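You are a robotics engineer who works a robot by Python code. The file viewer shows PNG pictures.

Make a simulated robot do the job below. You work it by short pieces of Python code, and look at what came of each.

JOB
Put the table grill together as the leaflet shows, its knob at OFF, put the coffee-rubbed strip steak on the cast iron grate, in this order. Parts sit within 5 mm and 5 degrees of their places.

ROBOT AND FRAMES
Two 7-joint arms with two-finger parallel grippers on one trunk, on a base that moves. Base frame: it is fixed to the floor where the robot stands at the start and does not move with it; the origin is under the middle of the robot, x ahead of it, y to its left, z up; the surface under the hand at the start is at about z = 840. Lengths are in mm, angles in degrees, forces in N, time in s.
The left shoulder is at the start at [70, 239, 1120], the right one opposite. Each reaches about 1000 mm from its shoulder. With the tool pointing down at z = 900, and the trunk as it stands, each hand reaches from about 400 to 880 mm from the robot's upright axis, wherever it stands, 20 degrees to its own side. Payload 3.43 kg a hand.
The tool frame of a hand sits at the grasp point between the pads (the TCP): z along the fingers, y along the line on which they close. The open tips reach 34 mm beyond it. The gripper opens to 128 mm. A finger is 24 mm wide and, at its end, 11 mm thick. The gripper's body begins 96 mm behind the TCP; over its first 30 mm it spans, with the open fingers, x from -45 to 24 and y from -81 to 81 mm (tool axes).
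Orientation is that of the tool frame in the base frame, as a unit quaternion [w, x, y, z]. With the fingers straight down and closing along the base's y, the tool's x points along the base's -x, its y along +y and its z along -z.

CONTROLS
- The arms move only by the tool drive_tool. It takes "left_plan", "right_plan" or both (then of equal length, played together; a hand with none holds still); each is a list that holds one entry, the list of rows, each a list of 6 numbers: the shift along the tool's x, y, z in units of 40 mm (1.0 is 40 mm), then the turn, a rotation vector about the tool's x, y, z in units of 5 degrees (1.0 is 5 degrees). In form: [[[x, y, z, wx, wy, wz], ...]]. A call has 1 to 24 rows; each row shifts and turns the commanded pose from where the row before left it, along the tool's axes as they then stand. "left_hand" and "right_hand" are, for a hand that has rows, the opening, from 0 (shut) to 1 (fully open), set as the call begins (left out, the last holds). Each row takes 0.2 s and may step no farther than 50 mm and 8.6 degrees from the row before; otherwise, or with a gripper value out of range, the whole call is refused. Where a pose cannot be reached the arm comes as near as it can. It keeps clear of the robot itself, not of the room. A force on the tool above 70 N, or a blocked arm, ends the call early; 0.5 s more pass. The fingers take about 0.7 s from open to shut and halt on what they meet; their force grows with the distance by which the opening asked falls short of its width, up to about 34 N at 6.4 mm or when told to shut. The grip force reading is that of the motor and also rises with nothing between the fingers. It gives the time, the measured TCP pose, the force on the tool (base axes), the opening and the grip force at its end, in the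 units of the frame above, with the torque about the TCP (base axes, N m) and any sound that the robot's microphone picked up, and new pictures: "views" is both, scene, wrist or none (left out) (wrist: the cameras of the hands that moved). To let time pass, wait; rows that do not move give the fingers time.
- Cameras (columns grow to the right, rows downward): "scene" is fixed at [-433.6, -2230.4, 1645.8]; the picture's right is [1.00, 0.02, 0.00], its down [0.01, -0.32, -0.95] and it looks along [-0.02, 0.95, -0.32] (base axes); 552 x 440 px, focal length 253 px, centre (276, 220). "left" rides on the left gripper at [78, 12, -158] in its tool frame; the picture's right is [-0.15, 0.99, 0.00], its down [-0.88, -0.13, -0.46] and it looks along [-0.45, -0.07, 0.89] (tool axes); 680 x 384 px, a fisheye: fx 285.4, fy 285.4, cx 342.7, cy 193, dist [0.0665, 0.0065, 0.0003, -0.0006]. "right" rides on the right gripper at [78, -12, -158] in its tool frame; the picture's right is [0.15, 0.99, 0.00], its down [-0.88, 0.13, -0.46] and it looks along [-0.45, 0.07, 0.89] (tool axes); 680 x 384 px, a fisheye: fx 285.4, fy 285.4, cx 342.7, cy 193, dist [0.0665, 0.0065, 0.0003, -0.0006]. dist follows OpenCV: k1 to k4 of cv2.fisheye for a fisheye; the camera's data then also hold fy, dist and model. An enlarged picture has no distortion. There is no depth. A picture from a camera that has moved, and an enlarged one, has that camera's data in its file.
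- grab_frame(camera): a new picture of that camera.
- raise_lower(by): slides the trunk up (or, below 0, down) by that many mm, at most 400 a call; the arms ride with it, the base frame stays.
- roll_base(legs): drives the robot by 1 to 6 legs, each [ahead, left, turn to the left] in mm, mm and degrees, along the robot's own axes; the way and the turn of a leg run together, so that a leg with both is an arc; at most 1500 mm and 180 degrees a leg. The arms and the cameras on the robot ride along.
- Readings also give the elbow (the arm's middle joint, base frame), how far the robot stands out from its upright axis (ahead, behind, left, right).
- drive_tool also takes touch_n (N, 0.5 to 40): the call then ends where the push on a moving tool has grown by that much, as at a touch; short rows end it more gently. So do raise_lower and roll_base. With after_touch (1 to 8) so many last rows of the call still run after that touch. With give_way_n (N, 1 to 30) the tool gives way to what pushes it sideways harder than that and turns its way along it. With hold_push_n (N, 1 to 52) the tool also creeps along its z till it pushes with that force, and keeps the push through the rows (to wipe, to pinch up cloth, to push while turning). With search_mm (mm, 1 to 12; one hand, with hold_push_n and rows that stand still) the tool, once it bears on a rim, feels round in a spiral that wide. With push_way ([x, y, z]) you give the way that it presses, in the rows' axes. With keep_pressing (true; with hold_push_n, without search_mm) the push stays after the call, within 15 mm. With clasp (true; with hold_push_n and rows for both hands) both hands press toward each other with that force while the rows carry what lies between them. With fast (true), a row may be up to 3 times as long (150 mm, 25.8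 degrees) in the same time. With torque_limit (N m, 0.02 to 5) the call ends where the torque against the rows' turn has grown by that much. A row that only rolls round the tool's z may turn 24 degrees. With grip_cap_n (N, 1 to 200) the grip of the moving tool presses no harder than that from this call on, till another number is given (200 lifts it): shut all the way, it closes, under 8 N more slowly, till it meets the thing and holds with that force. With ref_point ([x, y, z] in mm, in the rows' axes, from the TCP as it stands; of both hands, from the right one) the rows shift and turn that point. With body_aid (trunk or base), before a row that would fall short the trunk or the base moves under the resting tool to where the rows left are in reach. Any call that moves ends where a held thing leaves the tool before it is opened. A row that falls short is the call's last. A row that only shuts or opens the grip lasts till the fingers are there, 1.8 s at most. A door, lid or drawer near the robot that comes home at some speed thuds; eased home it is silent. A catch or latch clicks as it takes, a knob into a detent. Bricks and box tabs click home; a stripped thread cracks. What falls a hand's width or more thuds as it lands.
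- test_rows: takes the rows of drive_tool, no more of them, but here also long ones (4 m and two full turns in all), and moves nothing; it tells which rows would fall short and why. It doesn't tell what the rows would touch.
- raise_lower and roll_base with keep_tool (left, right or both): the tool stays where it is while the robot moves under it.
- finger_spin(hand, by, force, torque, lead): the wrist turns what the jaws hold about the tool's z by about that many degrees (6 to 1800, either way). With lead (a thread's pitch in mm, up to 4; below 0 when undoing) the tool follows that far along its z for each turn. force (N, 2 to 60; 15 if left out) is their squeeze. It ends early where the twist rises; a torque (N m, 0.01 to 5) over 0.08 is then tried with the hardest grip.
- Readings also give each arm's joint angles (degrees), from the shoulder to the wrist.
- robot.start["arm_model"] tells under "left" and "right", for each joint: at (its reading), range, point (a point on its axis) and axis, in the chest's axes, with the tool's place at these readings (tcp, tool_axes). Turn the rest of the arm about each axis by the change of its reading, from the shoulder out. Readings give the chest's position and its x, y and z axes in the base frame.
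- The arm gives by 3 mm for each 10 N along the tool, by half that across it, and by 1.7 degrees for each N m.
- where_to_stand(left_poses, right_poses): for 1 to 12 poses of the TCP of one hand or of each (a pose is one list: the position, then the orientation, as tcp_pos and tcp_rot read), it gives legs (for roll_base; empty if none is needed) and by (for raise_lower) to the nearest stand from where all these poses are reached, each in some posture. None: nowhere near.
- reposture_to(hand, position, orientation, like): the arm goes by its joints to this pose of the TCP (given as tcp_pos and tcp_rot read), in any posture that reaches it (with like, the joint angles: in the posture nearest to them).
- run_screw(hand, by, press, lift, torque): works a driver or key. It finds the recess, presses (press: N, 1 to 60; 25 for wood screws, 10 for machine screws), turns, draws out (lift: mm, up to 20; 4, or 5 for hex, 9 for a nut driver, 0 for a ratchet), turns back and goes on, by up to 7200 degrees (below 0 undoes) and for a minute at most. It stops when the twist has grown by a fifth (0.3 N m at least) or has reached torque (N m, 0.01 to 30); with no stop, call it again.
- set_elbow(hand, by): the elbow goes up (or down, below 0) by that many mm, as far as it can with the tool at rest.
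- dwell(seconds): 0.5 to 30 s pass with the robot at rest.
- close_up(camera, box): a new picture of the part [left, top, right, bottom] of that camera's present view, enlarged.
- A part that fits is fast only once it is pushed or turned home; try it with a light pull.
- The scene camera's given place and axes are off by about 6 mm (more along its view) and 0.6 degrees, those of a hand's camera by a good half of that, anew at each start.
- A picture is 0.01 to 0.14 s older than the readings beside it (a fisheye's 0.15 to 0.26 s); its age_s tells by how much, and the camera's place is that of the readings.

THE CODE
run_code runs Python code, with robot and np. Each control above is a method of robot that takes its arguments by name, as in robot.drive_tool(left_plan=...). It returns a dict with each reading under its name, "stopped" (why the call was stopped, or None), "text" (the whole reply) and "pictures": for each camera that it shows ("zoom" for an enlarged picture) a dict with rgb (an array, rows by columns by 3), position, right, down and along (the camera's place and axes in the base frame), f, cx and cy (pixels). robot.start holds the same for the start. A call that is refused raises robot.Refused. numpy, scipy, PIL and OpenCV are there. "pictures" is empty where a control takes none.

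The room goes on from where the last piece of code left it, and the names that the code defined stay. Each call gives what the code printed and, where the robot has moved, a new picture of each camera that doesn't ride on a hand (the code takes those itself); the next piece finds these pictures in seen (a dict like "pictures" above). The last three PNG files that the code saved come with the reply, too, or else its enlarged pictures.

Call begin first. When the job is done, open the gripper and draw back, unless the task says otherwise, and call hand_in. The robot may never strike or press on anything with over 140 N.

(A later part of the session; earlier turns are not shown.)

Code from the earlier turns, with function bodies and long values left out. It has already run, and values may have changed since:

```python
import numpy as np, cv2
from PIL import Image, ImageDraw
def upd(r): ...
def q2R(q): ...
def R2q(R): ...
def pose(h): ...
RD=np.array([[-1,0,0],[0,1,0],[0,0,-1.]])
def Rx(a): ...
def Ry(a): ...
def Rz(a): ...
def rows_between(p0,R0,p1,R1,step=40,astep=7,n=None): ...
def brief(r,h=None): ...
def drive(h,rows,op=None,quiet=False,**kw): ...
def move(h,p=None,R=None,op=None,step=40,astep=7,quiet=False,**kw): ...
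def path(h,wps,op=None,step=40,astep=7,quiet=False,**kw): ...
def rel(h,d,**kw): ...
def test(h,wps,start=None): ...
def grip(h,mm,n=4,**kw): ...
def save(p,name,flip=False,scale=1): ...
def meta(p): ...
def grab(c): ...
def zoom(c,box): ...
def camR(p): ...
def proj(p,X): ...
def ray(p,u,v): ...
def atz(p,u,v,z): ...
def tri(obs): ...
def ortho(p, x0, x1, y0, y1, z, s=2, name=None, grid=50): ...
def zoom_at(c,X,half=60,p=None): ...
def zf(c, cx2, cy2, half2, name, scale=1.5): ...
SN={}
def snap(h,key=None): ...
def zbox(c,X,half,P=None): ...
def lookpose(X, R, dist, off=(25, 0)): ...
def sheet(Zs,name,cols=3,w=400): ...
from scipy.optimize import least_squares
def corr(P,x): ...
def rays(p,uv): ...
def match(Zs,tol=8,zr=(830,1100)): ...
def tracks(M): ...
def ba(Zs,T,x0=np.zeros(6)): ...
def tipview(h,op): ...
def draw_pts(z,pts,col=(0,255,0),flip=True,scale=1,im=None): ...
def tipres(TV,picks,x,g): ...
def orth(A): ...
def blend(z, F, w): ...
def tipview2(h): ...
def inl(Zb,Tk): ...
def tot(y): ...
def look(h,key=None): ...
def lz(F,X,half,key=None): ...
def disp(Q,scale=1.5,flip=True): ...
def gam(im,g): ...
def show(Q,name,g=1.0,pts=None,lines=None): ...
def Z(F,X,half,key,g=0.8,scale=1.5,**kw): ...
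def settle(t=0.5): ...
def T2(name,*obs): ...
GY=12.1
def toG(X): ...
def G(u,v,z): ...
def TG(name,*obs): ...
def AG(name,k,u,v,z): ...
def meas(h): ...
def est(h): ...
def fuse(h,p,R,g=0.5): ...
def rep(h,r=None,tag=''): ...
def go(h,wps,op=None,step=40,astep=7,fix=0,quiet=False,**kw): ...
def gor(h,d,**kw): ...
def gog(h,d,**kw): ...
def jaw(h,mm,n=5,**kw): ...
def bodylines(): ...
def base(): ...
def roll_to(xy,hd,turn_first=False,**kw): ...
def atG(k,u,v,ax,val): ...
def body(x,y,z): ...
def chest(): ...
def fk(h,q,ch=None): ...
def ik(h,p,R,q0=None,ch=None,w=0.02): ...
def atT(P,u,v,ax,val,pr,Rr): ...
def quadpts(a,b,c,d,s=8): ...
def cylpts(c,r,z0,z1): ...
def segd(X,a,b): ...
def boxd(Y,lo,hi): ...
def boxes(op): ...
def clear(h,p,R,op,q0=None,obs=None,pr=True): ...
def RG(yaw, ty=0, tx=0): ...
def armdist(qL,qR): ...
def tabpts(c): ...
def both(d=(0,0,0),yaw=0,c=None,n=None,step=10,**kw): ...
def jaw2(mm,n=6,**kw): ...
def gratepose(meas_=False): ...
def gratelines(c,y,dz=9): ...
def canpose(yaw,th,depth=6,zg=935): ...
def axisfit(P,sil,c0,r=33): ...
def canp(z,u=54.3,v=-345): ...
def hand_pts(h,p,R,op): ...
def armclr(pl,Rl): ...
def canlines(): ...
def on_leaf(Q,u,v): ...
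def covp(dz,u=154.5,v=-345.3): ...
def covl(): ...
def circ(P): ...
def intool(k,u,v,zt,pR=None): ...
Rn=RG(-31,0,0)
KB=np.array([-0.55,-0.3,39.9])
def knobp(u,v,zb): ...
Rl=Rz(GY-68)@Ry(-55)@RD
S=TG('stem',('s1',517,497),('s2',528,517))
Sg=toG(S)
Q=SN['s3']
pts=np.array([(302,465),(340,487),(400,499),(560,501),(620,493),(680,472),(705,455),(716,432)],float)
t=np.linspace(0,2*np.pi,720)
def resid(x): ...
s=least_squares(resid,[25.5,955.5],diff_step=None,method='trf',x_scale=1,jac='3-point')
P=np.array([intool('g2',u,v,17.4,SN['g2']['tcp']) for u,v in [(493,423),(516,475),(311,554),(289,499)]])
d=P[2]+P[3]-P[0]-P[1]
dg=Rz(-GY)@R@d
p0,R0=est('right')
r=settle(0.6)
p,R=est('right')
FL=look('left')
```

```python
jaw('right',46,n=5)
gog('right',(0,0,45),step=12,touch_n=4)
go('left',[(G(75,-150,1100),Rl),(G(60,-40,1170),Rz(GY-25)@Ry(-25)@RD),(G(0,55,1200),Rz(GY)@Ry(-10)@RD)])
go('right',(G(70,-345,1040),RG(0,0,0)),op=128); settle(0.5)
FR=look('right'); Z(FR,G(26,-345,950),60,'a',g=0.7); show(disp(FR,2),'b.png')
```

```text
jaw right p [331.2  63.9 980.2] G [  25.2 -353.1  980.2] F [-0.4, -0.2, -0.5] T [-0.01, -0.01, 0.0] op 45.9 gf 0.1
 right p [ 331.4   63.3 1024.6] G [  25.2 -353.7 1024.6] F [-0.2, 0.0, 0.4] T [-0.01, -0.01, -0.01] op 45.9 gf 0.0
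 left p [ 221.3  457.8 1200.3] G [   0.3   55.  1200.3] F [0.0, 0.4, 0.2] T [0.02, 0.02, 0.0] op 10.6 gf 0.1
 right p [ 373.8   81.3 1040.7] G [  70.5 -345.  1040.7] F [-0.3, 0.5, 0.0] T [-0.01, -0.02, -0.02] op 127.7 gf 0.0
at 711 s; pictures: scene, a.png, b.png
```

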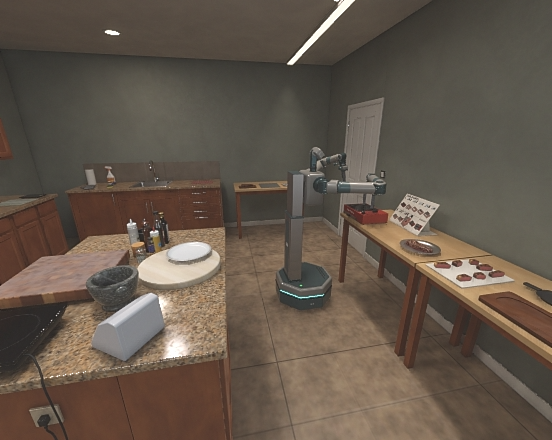

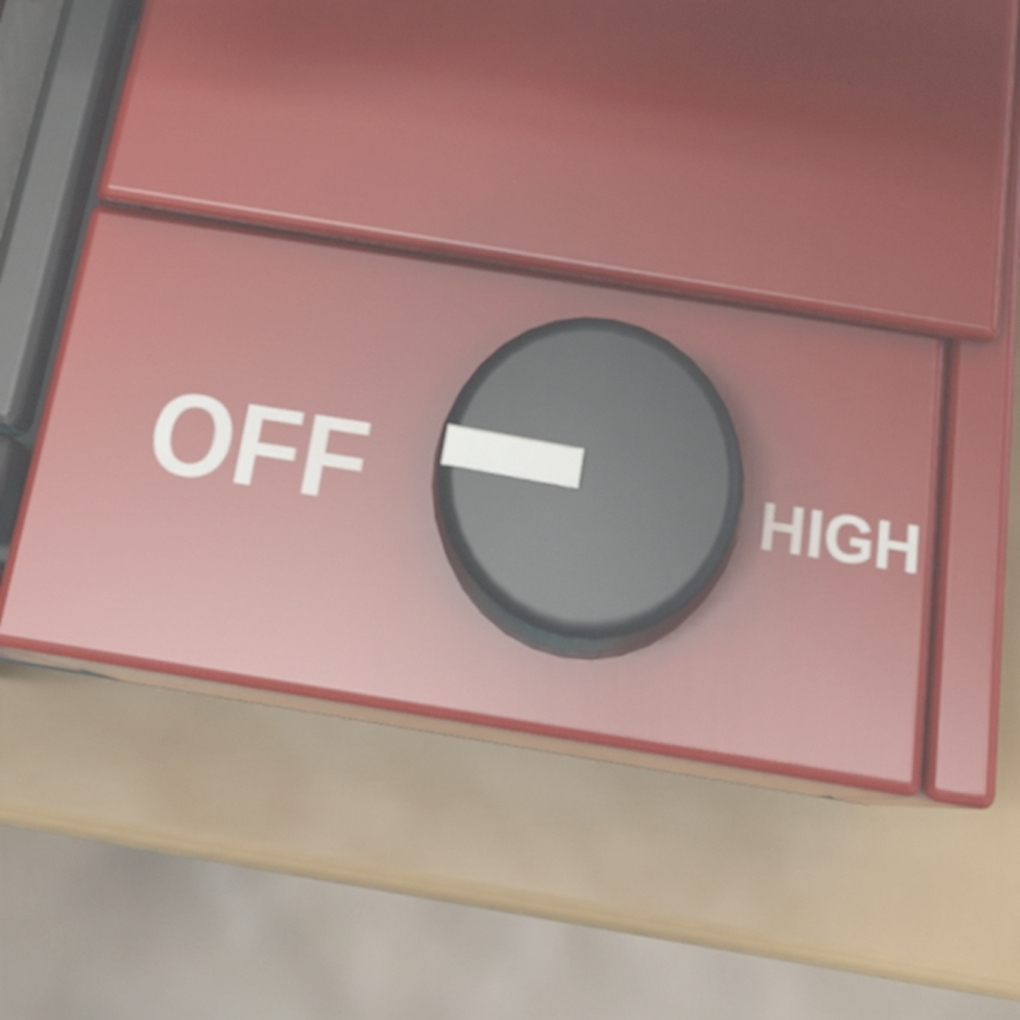

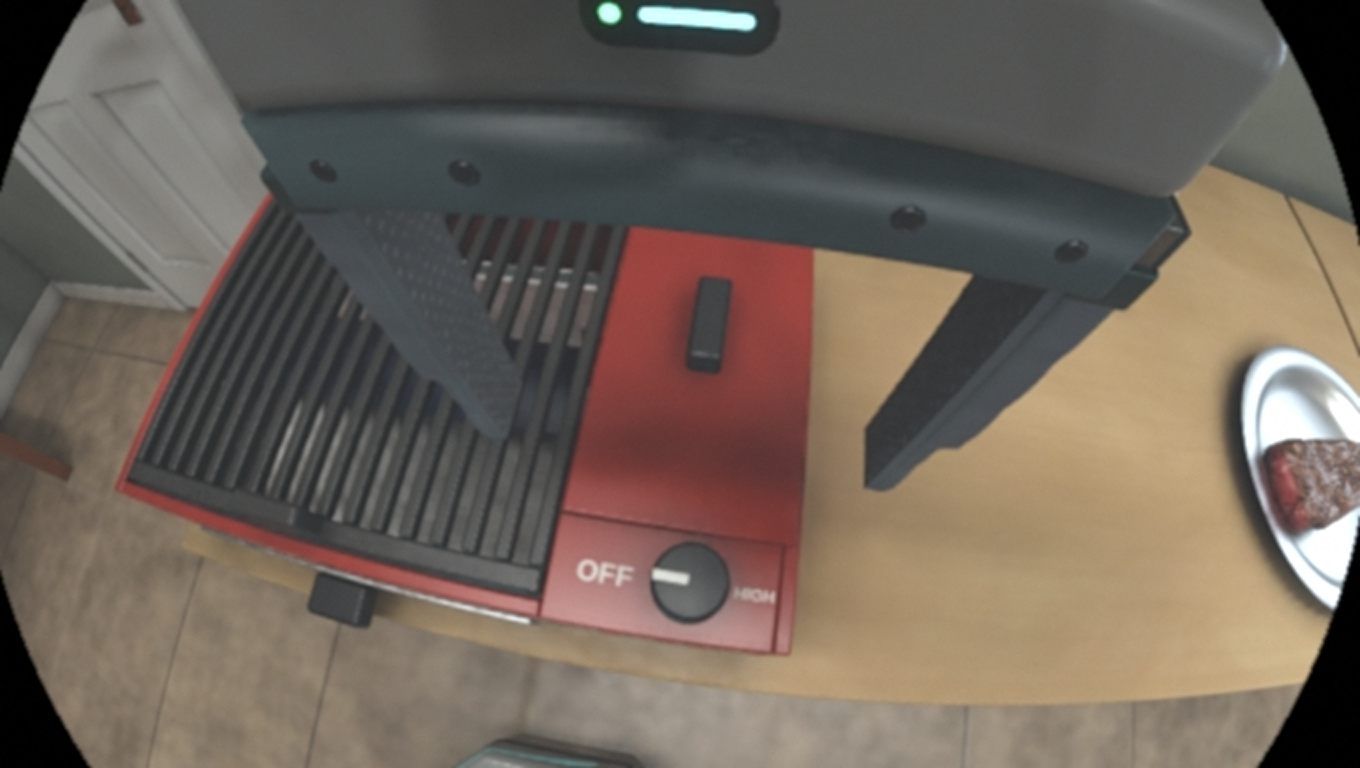

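```python
a=toG(atz(SN['a'],583,468,963)); b=toG(atz(SN['a'],444,444,963)); print('mark',np.degrees(np.arctan2(*(b-a)[[1,0]])))
go('right',(G(20,-450,1170),RG(0,10,0)))
r=robot.close_up(camera='scene',box=[230,165,310,205]); Image.fromarray(gam(r['pictures']['zoom']['rgb'],0.8)).resize((1104,552)).save('a.png')
r=roll_to(G(-440,-712,0)[:2],GY)
go('right',(G(150,-960,1060),RG(0,0,0))); settle(0.5)
FR=look('right'); Z(FR,G(165,-965,865),115,'t1',g=0.8)
```

```text
mark 89.45388268044806
 right p [ 347.3  -32.9 1170.3] G [  20.6 -451.1 1170.3] F [-0.1, 0.5, 0.4] T [0.01, 0.01, -0.01] op 127.7 gf 0.1
base [ -43.1 -392.6   12.4] G [-436.54 -721.      0.  ]
 left p [ 383.1  -51.  1200.2] G [  51.8 -476.3 1200.2] F [0.9, -0.8, -0.1] T [0.0, 0.01, 0.05] op 10.6 gf 0.1
 right p [ 504.1 -542.4 1171.4] G [  67.1 -982.2 1171.4] F [-1.3, -0.7, -0.5] T [0.02, -0.02, -0.02] op 127.7 gf 0.0
 right p [ 580.7 -502.8 1060.7] G [ 150.3 -959.5 1060.7] F [-0.5, -0.9, 0.0] T [0.01, 0.01, -0.01] op 127.7 gf 0.1
at 718 s; pictures: scene, a.png, t1.png
```

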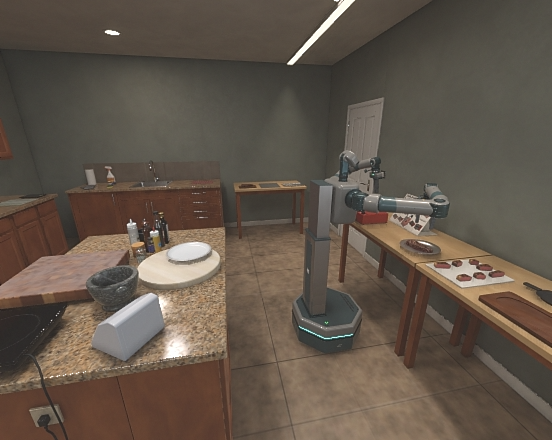

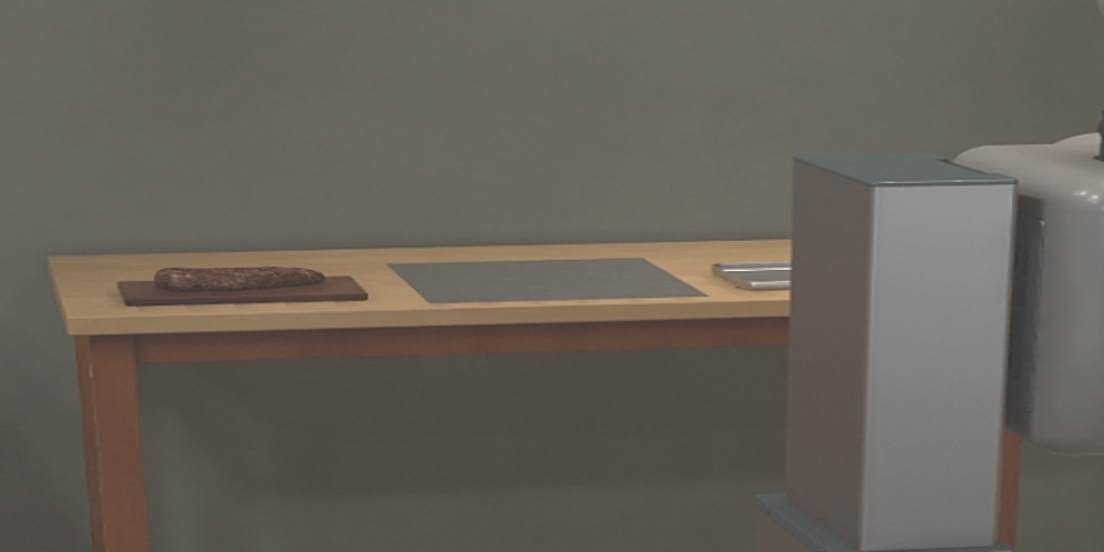

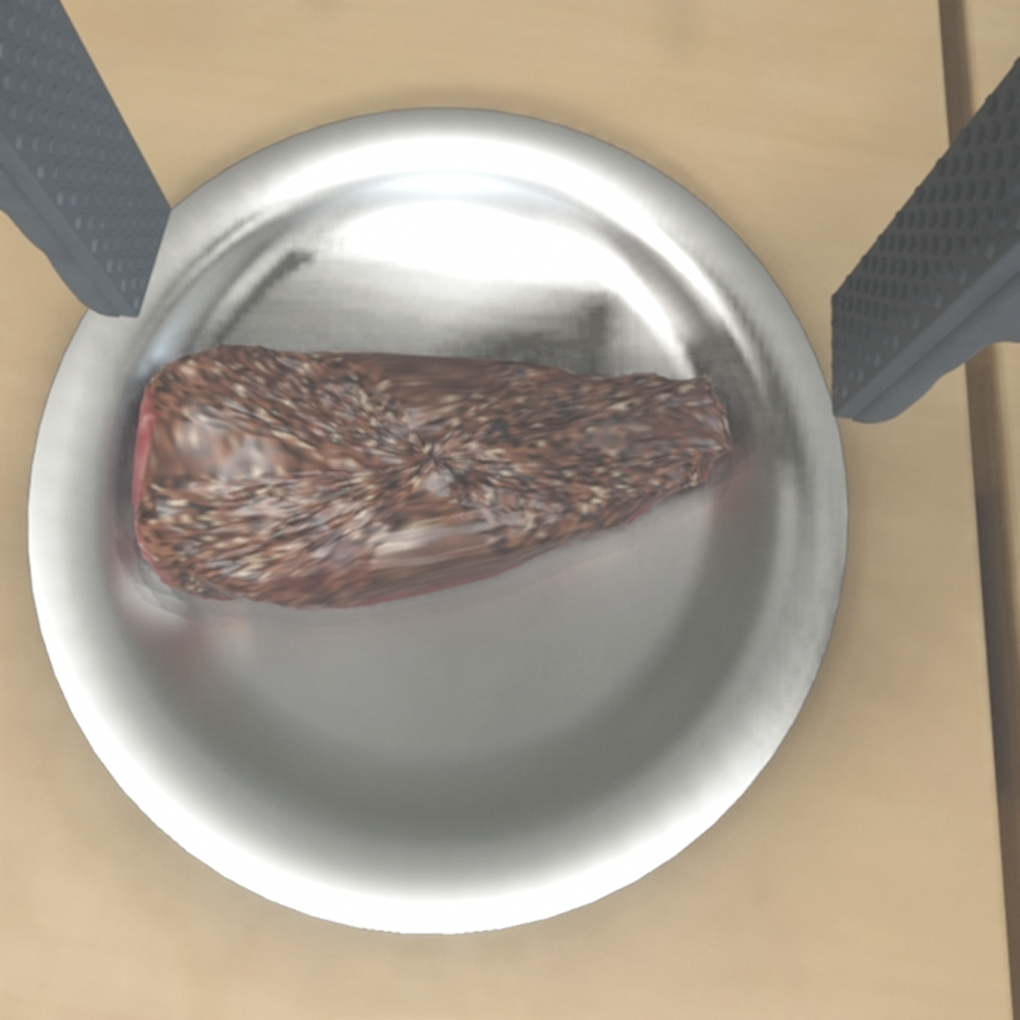

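```python
go('right',[(G(160,-980,1030),RG(-45,0,0)),(G(165,-990,1010),RG(-90,0,0))]); settle(0.5)
FR=look('right'); Z(FR,G(165,-965,865),130,'t2',g=0.8)
out=[(135,520),(140,420),(160,372),(225,345),(330,352),(430,356),(520,364),(600,376),(712,377),(731,440),(700,485),(620,523),(540,556),(450,586),(330,608),(200,597),(150,565)]
O=np.array([toG(atz(SN['t1'],u,v,862)) for u,v in out]); print(np.round(O[:,:2]).tolist())
x,y=O[:,0],O[:,1]; cr=x*np.roll(y,-1)-np.roll(x,-1)*y; A=cr.sum()/2; print('area',A,'centroid',((x+np.roll(x,-1))*cr).sum()/6/A,((y+np.roll(y,-1))*cr).sum()/6/A)
print('plate',circ([toG(atz(SN['t1'],u,v,860)) for u,v in [(440,107),(28,530),(440,934),(847,510),(720,215),(150,810),(740,795)]]))
```

```text
right p [ 601.5 -529.2 1009.2] G [ 165.1 -989.7 1009.2] F [0.5, 1.0, -0.2] T [0.01, -0.06, 0.01] op 127.7 gf 0.1
[[128.0, -852.0], [160.0, -844.0], [177.0, -846.0], [190.0, -866.0], [193.0, -902.0], [196.0, -937.0], [198.0, -968.0], [198.0, -996.0], [203.0, -1034.0], [182.0, -1041.0], [165.0, -1031.0], [149.0, -1006.0], [136.0, -982.0], [122.0, -955.0], [110.0, -919.0], [108.0, -878.0], [115.0, -860.0]]
area -12985.78234682625 centroid 158.85483670476432 -933.0796163242265
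plate (array([ 165.79, -944.73]), np.float64(134.9865132271867))
at 722 s; pictures: scene, t2.png
```

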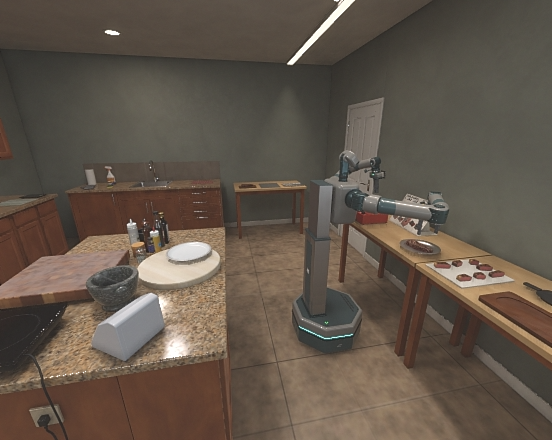

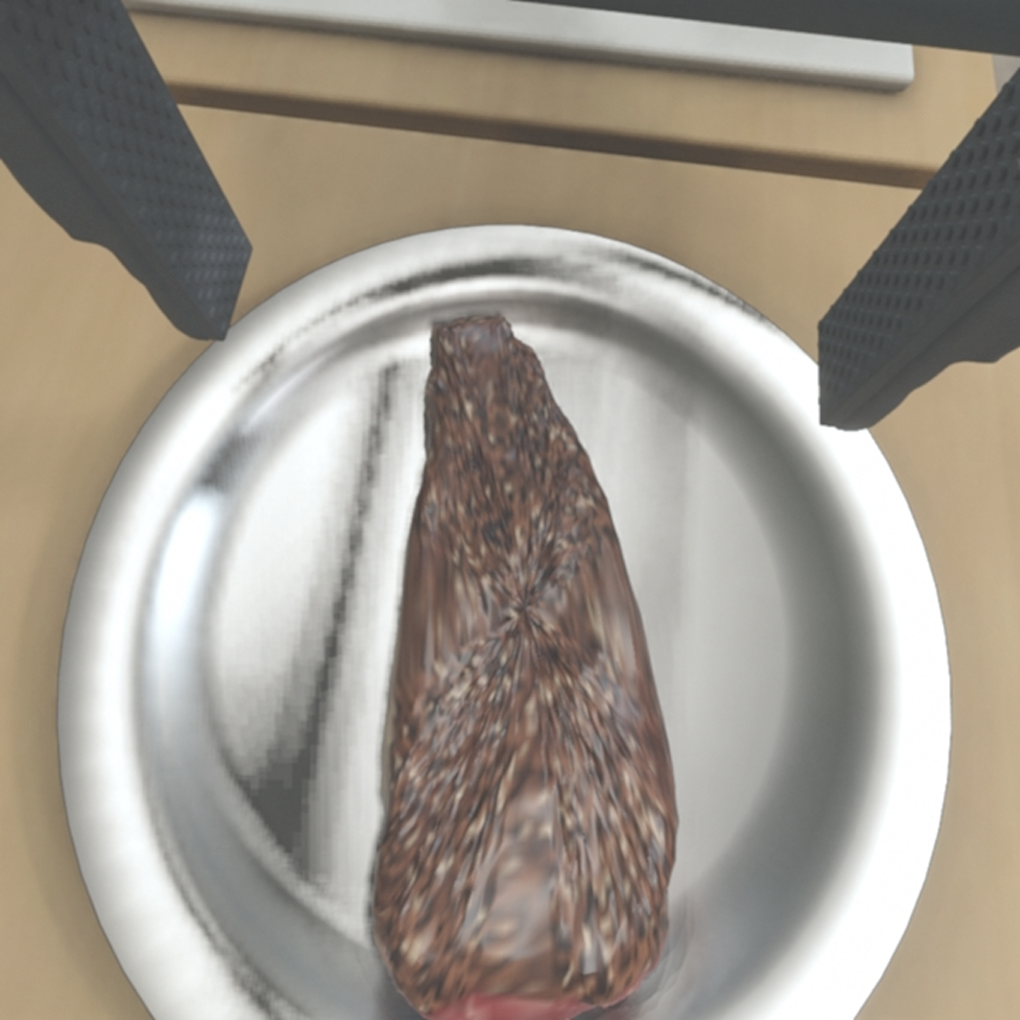

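```python
TG('pole',('t1',432,458),('t2',526,610))
out2=[(432,322),(425,400),(424,470),(408,550),(396,650),(386,750),(378,850),(374,930),(410,1000),(610,1003),(660,955),(672,870),(675,800),(660,700),(635,600),(605,500),(565,420),(530,348),(500,315)]
for z in (855,865):
    O2=np.array([toG(atz(SN['t2'],u,v,z)) for u,v in out2]); print(z,np.round(O2[:,:2]).tolist())
for z in (855,860,865):
    print(z,'plate t1',circ([toG(atz(SN['t1'],u,v,z)) for u,v in [(440,107),(28,530),(440,934),(847,510),(720,215),(150,810),(740,795)]]),'t2',circ([toG(atz(SN['t2'],u,v,z)) for u,v in [(515,224),(57,710),(951,710),(780,318),(150,420),(110,965),(905,940)]]))
a=np.array(robot.start['pictures']['scene']['rgb']); b=robot.grab_frame(camera='scene')['pictures']['scene']['rgb']
Image.fromarray(np.vstack([a[215:275,385:485],b[215:275,385:485]])).resize((800,960),Image.BICUBIC).save('a.png')
```

```text
pole [ 156.8 -943.4  878.1] [1.02, 1.02]
855 [[203.0, -1037.0], [200.0, -1007.0], [196.0, -983.0], [196.0, -957.0], [194.0, -928.0], [192.0, -901.0], [189.0, -876.0], [186.0, -858.0], [174.0, -845.0], [121.0, -852.0], [109.0, -864.0], [107.0, -884.0], [107.0, -901.0], [113.0, -926.0], [123.0, -953.0], [135.0, -982.0], [151.0, -1007.0], [167.0, -1032.0], [179.0, -1043.0]]
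865 [[202.0, -1033.0], [199.0, -1004.0], [195.0, -981.0], [195.0, -956.0], [193.0, -927.0], [191.0, -901.0], [188.0, -877.0], [185.0, -860.0], [173.0, -847.0], [122.0, -854.0], [110.0, -866.0], [108.0, -885.0], [109.0, -901.0], [114.0, -925.0], [124.0, -952.0], [136.0, -980.0], [151.0, -1004.0], [166.0, -1028.0], [178.0, -1039.0]]
855 plate t1 (array([ 167.09, -944.41]), np.float64(136.88351507417426)) t2 (array([ 163.16, -944.8 ]), np.float64(137.74016585769172))
860 plate t1 (array([ 165.79, -944.73]), np.float64(134.9865132271867)) t2 (array([ 163.05, -944.28]), np.float64(135.50611355590237))
865 plate t1 (array([ 164.49, -945.05]), np.float64(133.08951138020447)) t2 (array([ 162.94, -943.76]), np.float64(133.2720612541084))
at 722 s; pictures: a.png
```

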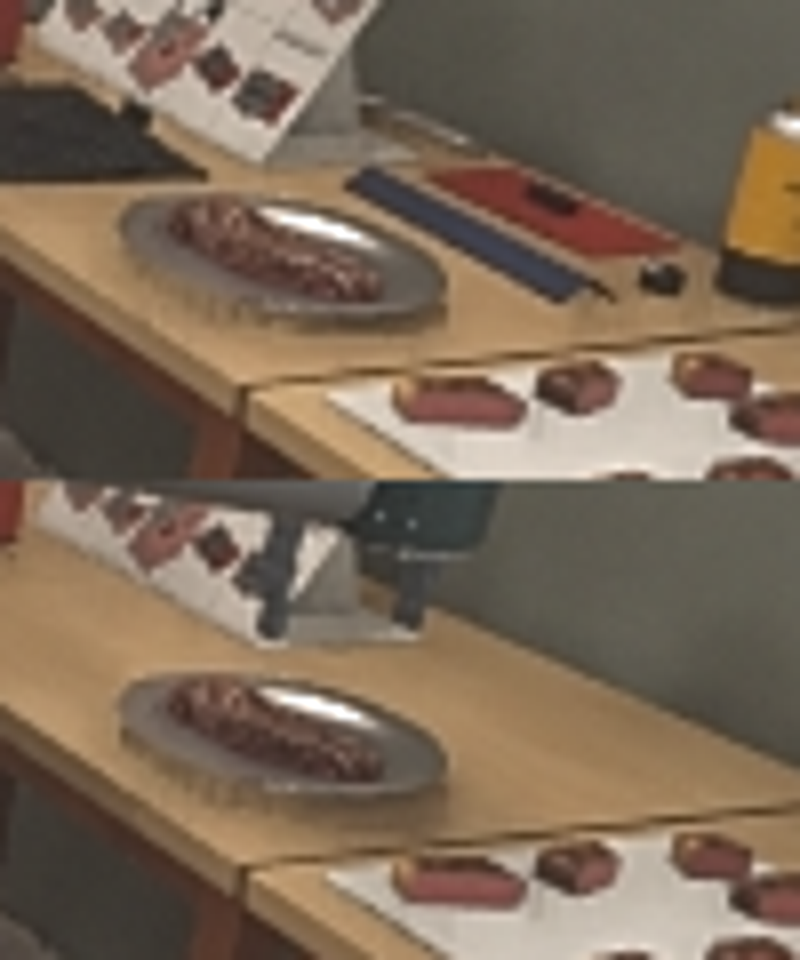

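```python
Rs=RG(-80,0,0)
W=[(G(153.5,-927,935),Rs),(G(153.5,-927,881),Rs)]
print(test('right',W)['text'][:80]); clear('right',*W[1],108)
go('right',W[0],op=108,fix=1); settle(0.5)
FR=look('right'); Z(FR,G(153.5,-927,865),130,'a',g=0.8,pts=[W[1][0]+Rs@[x,y,34] for x in (-12,12) for y in (-54,54)])
```

```text
2 rows: every row is in reach
every row is in reach
[ 153. -927.  881.] ikerr 0.0 [76, 41, -88, 103, -102, 86, -37] {'leaf': ('tip+', 201), 'strut': ('fing+', 282), 'grill': ('cam', 429), 'plate': ('tip-', 50), 'meat': ('upper', 215), 'wall': ('body', 399), 'table': ('tip+', np.float64(7.0))}
 right p [ 576.8 -470.5  934.4] G [ 153.2 -927.1  934.4] F [-0.1, -0.7, -0.7] T [-0.02, 0.0, 0.0] op 107.9 gf 0.0
at 724 s; pictures: scene, a.png
```

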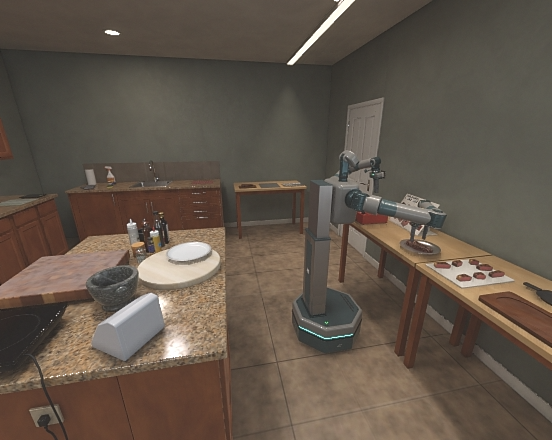

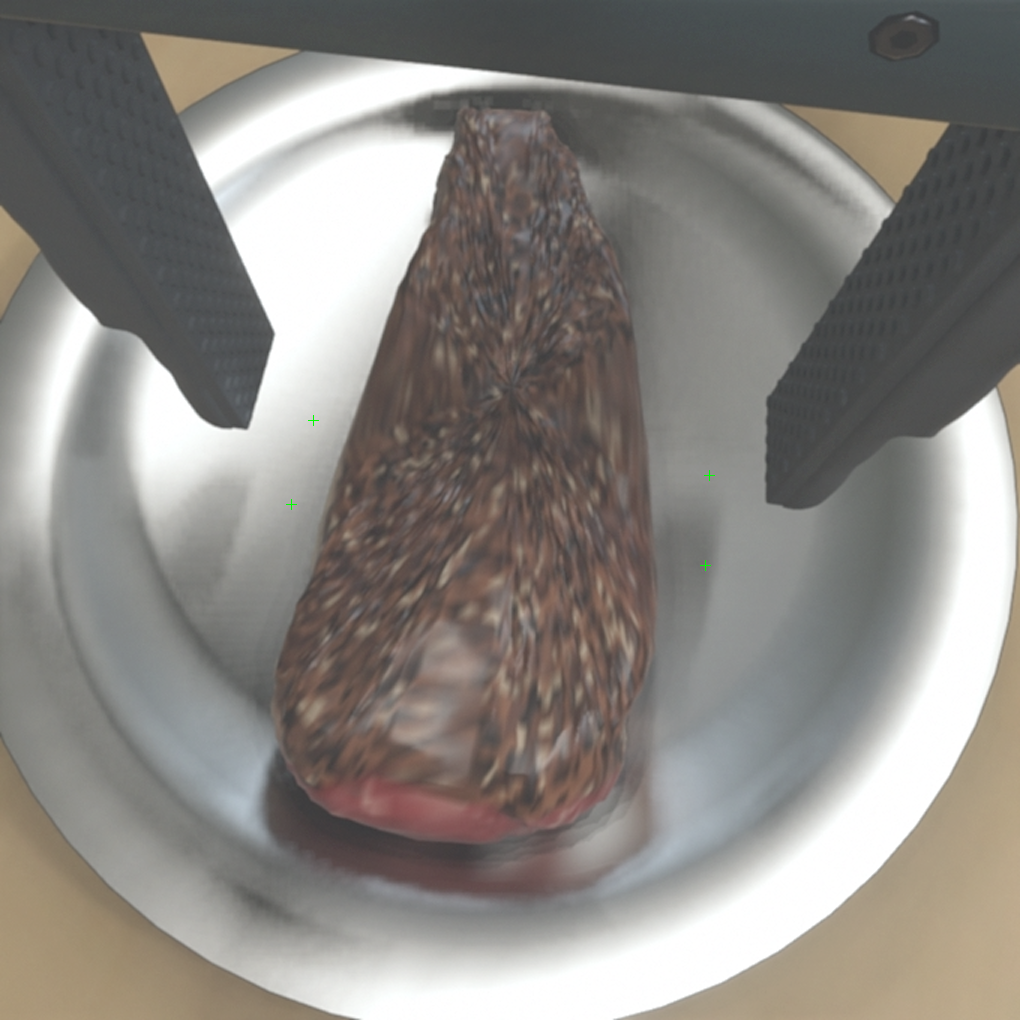

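```python
r=go('right',(G(155,-927,882),Rs),step=8,touch_n=2.5)
if r['stopped']: gog('right',(0,0,2))
r=jaw('right',0,n=9,grip_cap_n=24)
pg,Rg=est('right'); settle(0.5)
FR=look('right'); Z(FR,pg+Rg@[0,0,20],130,'a',g=0.8)
r=gog('right',(0,0,20),step=5); r=settle(1.0); rep('right',r)
FR=look('right'); p,R=est('right'); Z(FR,p+R@[0,0,20],130,'b',g=0.8)
```

```text
right p [ 578.8 -469.2  881.5] G [ 155.5 -926.3  881.5] F [-0.4, 0.0, -0.2] T [-0.01, 0.02, -0.04] op 107.9 gf 0.1
jaw right p [ 578.9 -469.   881.3] G [ 155.6 -926.1  881.3] F [-1.2, -0.1, 1.5] T [0.0, 0.05, 0.02] op 51.2 gf 17.2
 right p [ 579.2 -468.6  901.1] G [ 156.  -925.8  901.1] F [0.3, -0.1, -3.4] T [-0.02, -0.01, 0.0] op 49.7 gf 18.0
 right p [ 579.2 -468.6  901.1] G [ 156.  -925.8  901.1] F [0.5, 0.1, -4.2] T [-0.01, 0.01, 0.02] op 49.0 gf 18.6
at 734 s; pictures: scene, a.png, b.png
```

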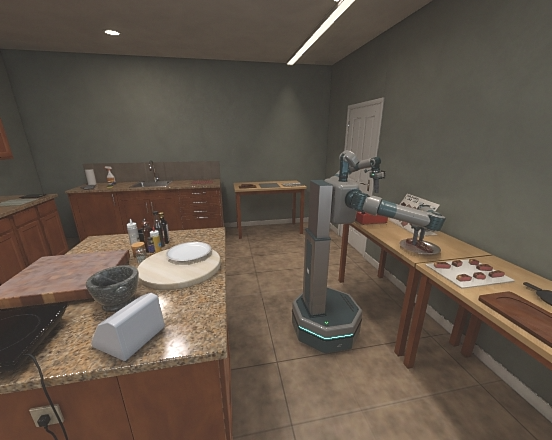

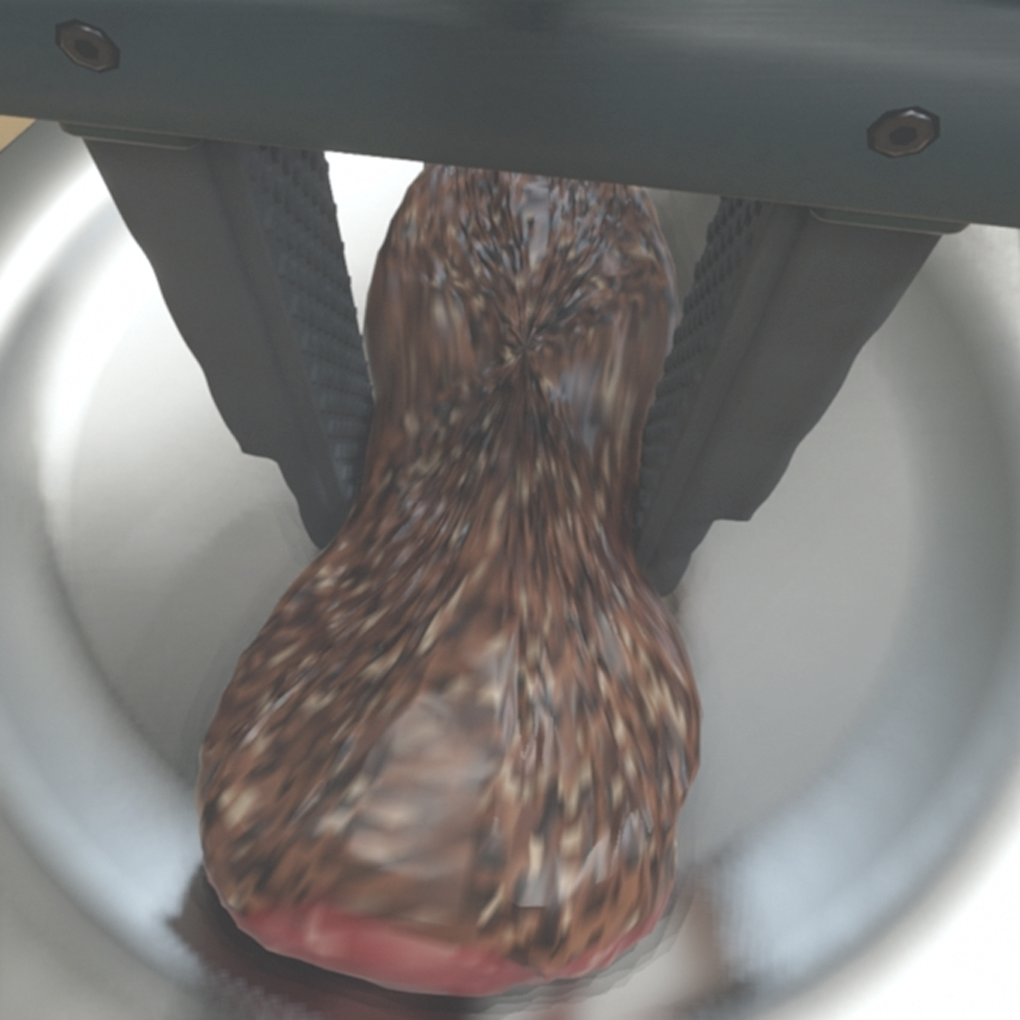

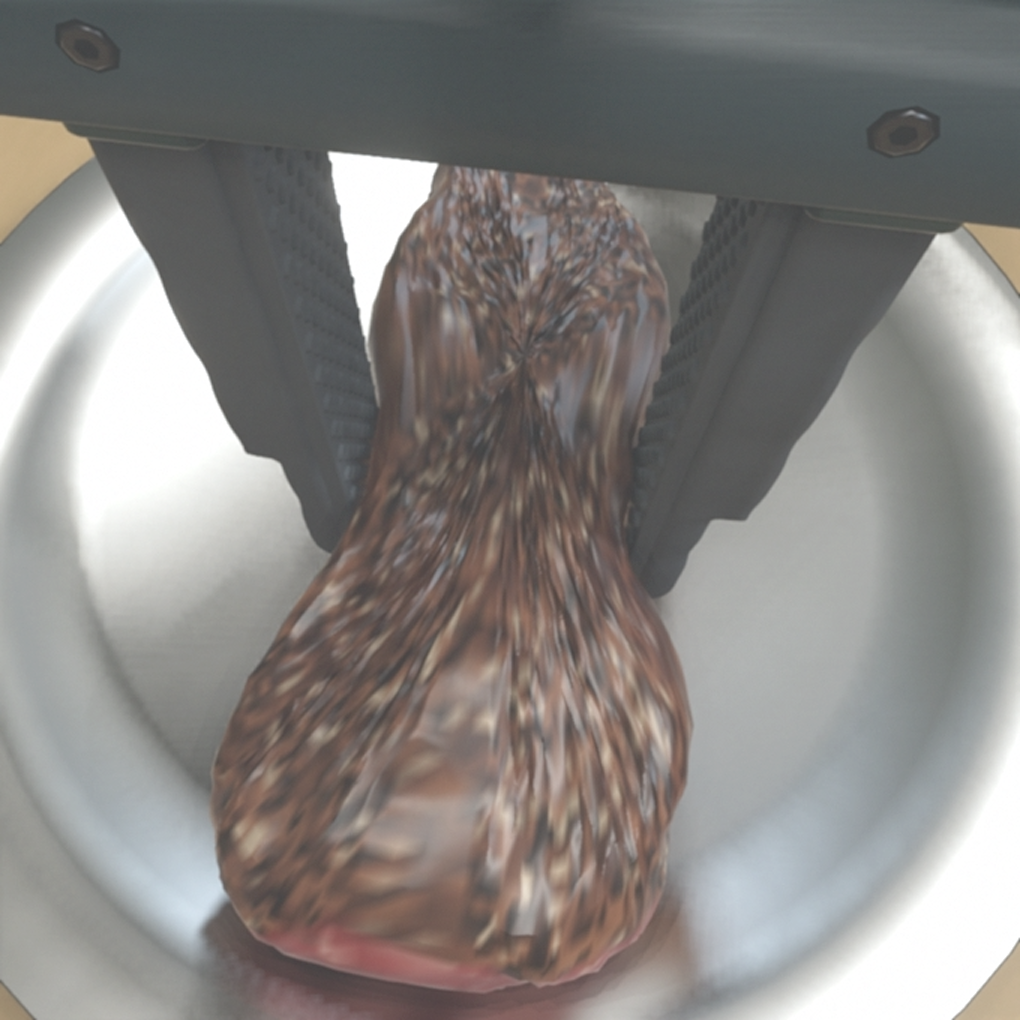

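```python
r=gog('right',(0,0,40),step=10); r=settle(0.5); rep('right',r)
FR=look('right'); p,R=est('right'); Z(FR,p+R@[0,0,20],130,'a',g=0.8)
r=settle(2.0); rep('right',r)
FR=look('right'); p,R=est('right'); Z(FR,p+R@[0,0,20],130,'b',g=0.8)
r=robot.close_up(camera='scene',box=[390,215,460,265]); Image.fromarray(gam(r['pictures']['zoom']['rgb'],0.8)).resize((980,700)).save('c.png')
```

```text
right p [ 578.9 -468.9  941.1] G [ 155.6 -925.9  941.1] F [1.1, -0.2, -3.3] T [0.01, -0.02, 0.01] op 48.8 gf 17.6
 right p [ 578.9 -468.9  941.1] G [ 155.6 -925.9  941.1] F [0.4, -0.8, -3.7] T [0.0, 0.02, -0.01] op 48.8 gf 17.4
 right p [ 578.9 -468.9  941.1] G [ 155.6 -925.9  941.1] F [-0.5, -0.6, -3.3] T [0.04, -0.02, 0.03] op 47.8 gf 17.4
at 738 s; pictures: scene, a.png, b.png, c.png
```

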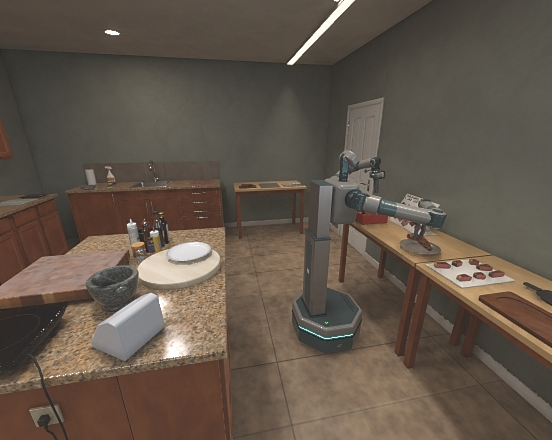

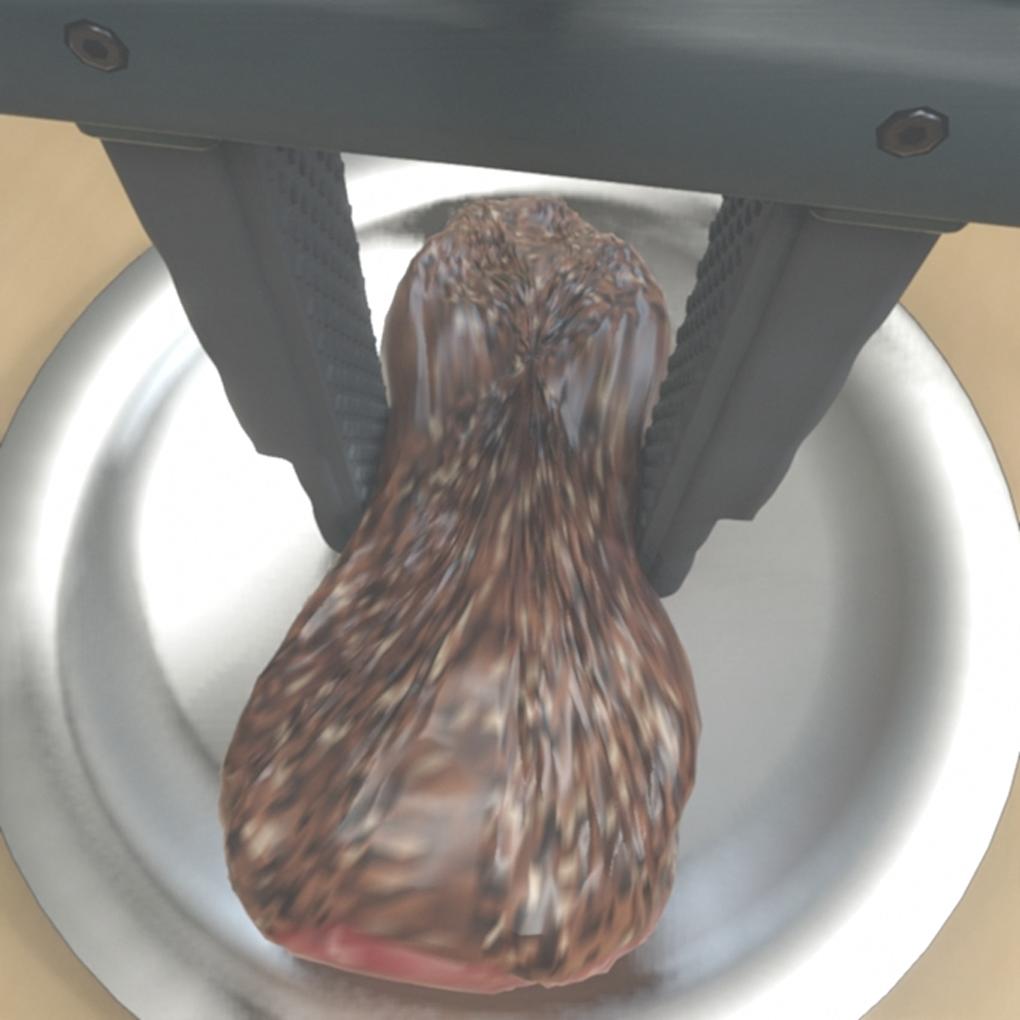

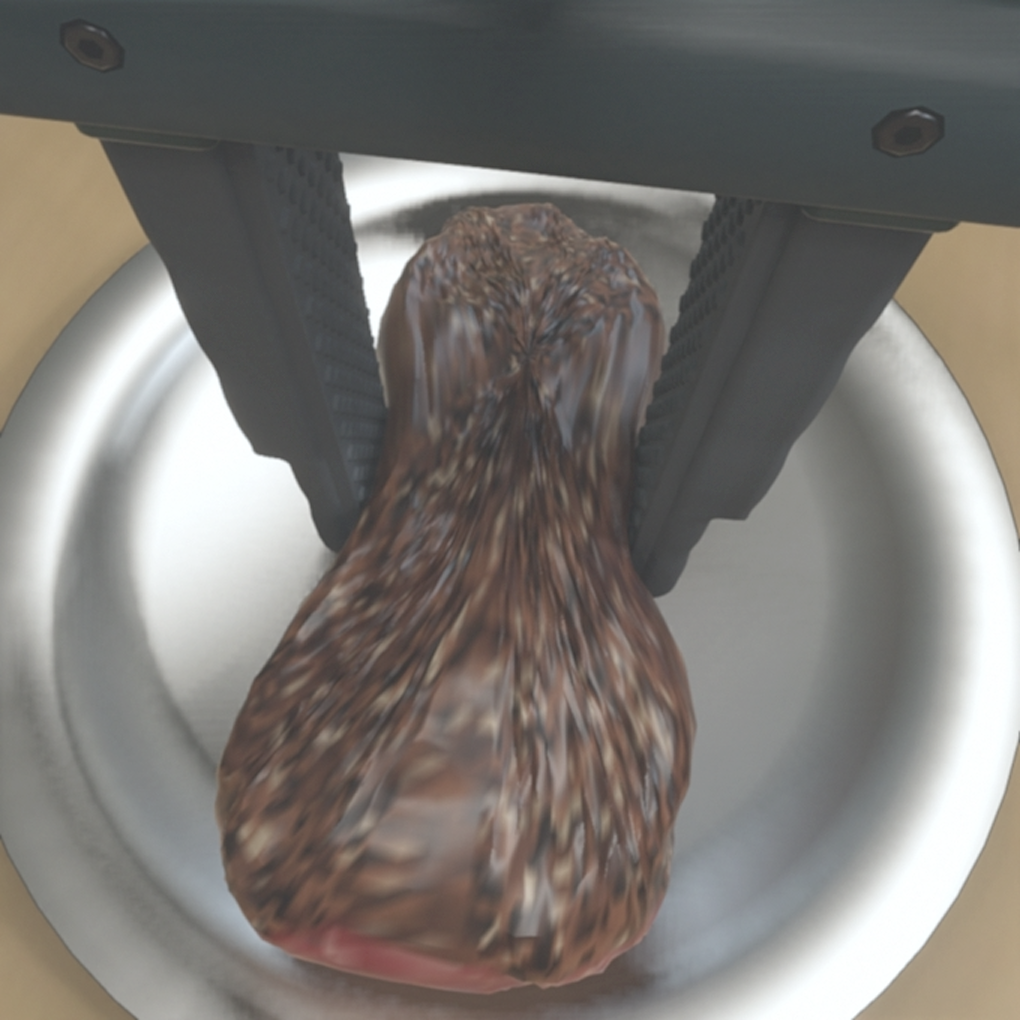

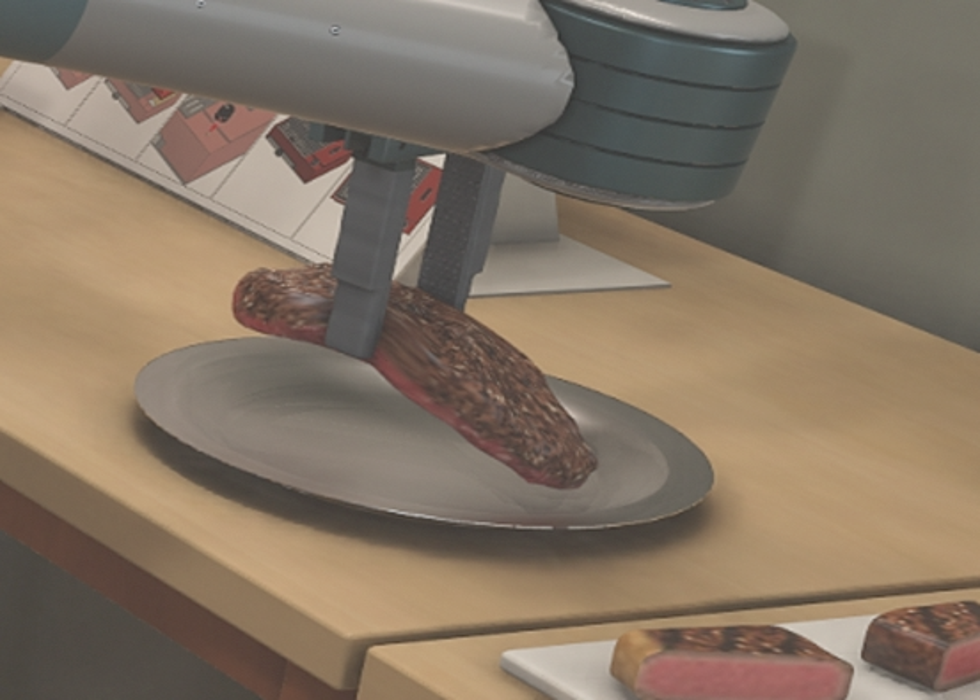

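```python
r=go('right',(G(135,-926,1095),RG(-84,0,0)),step=25)
r=roll_to(G(-440,-160,0)[:2],GY)
Rs2=RG(-88,0,0)
print(test('right',[(G(130,-135,1095),Rs2),(G(130,-135,975),Rs2)])['text'][:100])
qR,e=ik('right',G(130,-135,1095),Rs2); ptsR=fk('right',qR)[2]; HP=hand_pts('right',G(130,-135,1095),Rs2,48); print(armclr(*est('left')))
FR=look('right'); show(disp(FR,2),'a.png')
```

```text
right p [ 559.3 -473.8 1095.1] G [ 135.5 -926.7 1095.1] F [-0.1, 0.2, -3.9] T [0.0, 0.01, -0.01] op 48.1 gf 17.4
base [-163.1  147.5   13. ] G [-440.66 -167.74    0.  ]
 left p [ 260.1  490.6 1200. ] G [  45.   79. 1200.] F [-0.2, 0.3, 0.2] T [0.0, -0.01, 0.03] op 10.6 gf 0.2
 right p [ 440.1   67.5 1095.3] G [ 132.3 -372.4 1095.3] F [-0.3, 1.5, -4.5] T [0.02, 0.03, -0.02] op 47.1 gf 17.5
3 rows: every row is in reach
every row is in reach
(np.float64(0.0), [109, 50, -77, 123, -74, 103, -106], 44, 87, 148, 1164)
at 743 s; pictures: scene, a.png
```

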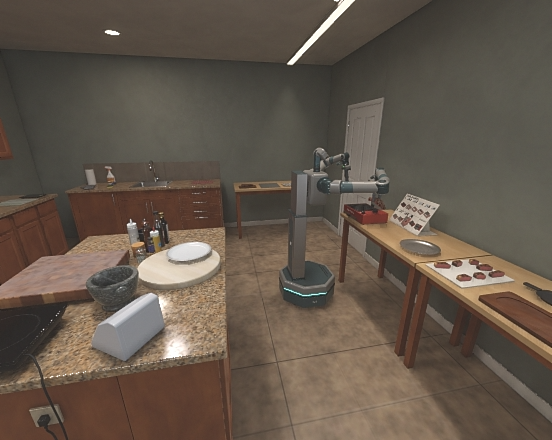

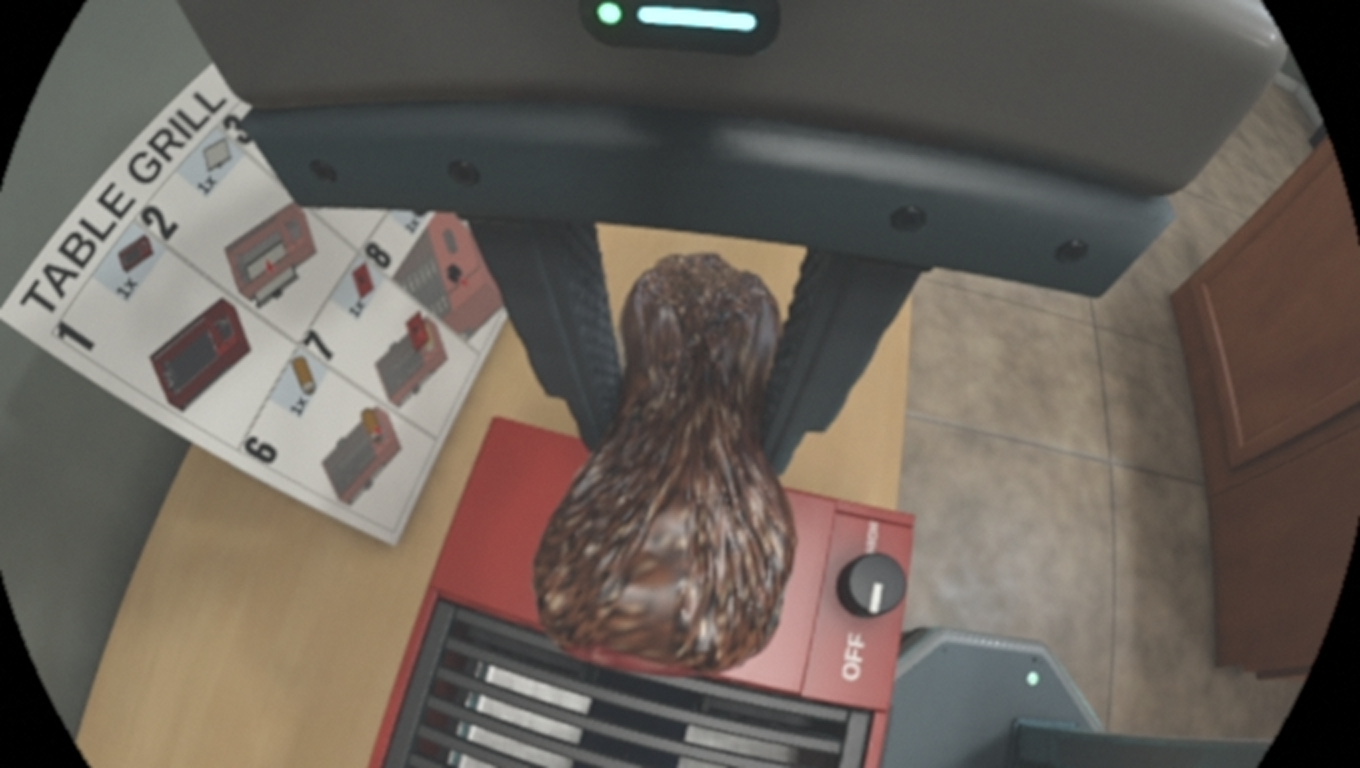

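```python
gog('left',(0,110,0))
r=go('right',[(G(130,-155,1085),Rs2),(G(130,-155,1040),Rs2)],step=25); r=settle(0.5); rep('right',r)
FR=look('right'); show(disp(FR,2),'a.png')
r=robot.close_up(camera='scene',box=[335,180,405,230]); Image.fromarray(gam(r['pictures']['zoom']['rgb'],0.7)).resize((980,700)).save('c.png')
```

```text
left p [ 236.8  599.5 1200. ] G [  45.1  190.4 1200. ] F [0.4, 0.5, -0.7] T [0.01, 0.03, 0.01] op 10.6 gf 0.0
 right p [ 391.8  280.7 1040.4] G [ 129.9 -153.8 1040.4] F [0.7, 1.0, -3.8] T [-0.01, -0.04, 0.03] op 46.5 gf 18.4
 right p [ 391.8  280.7 1040.4] G [ 129.9 -153.8 1040.4] F [0.7, 0.5, -3.7] T [0.0, 0.0, 0.03] op 46.5 gf 17.7
at 748 s; pictures: scene, a.png, c.png
```

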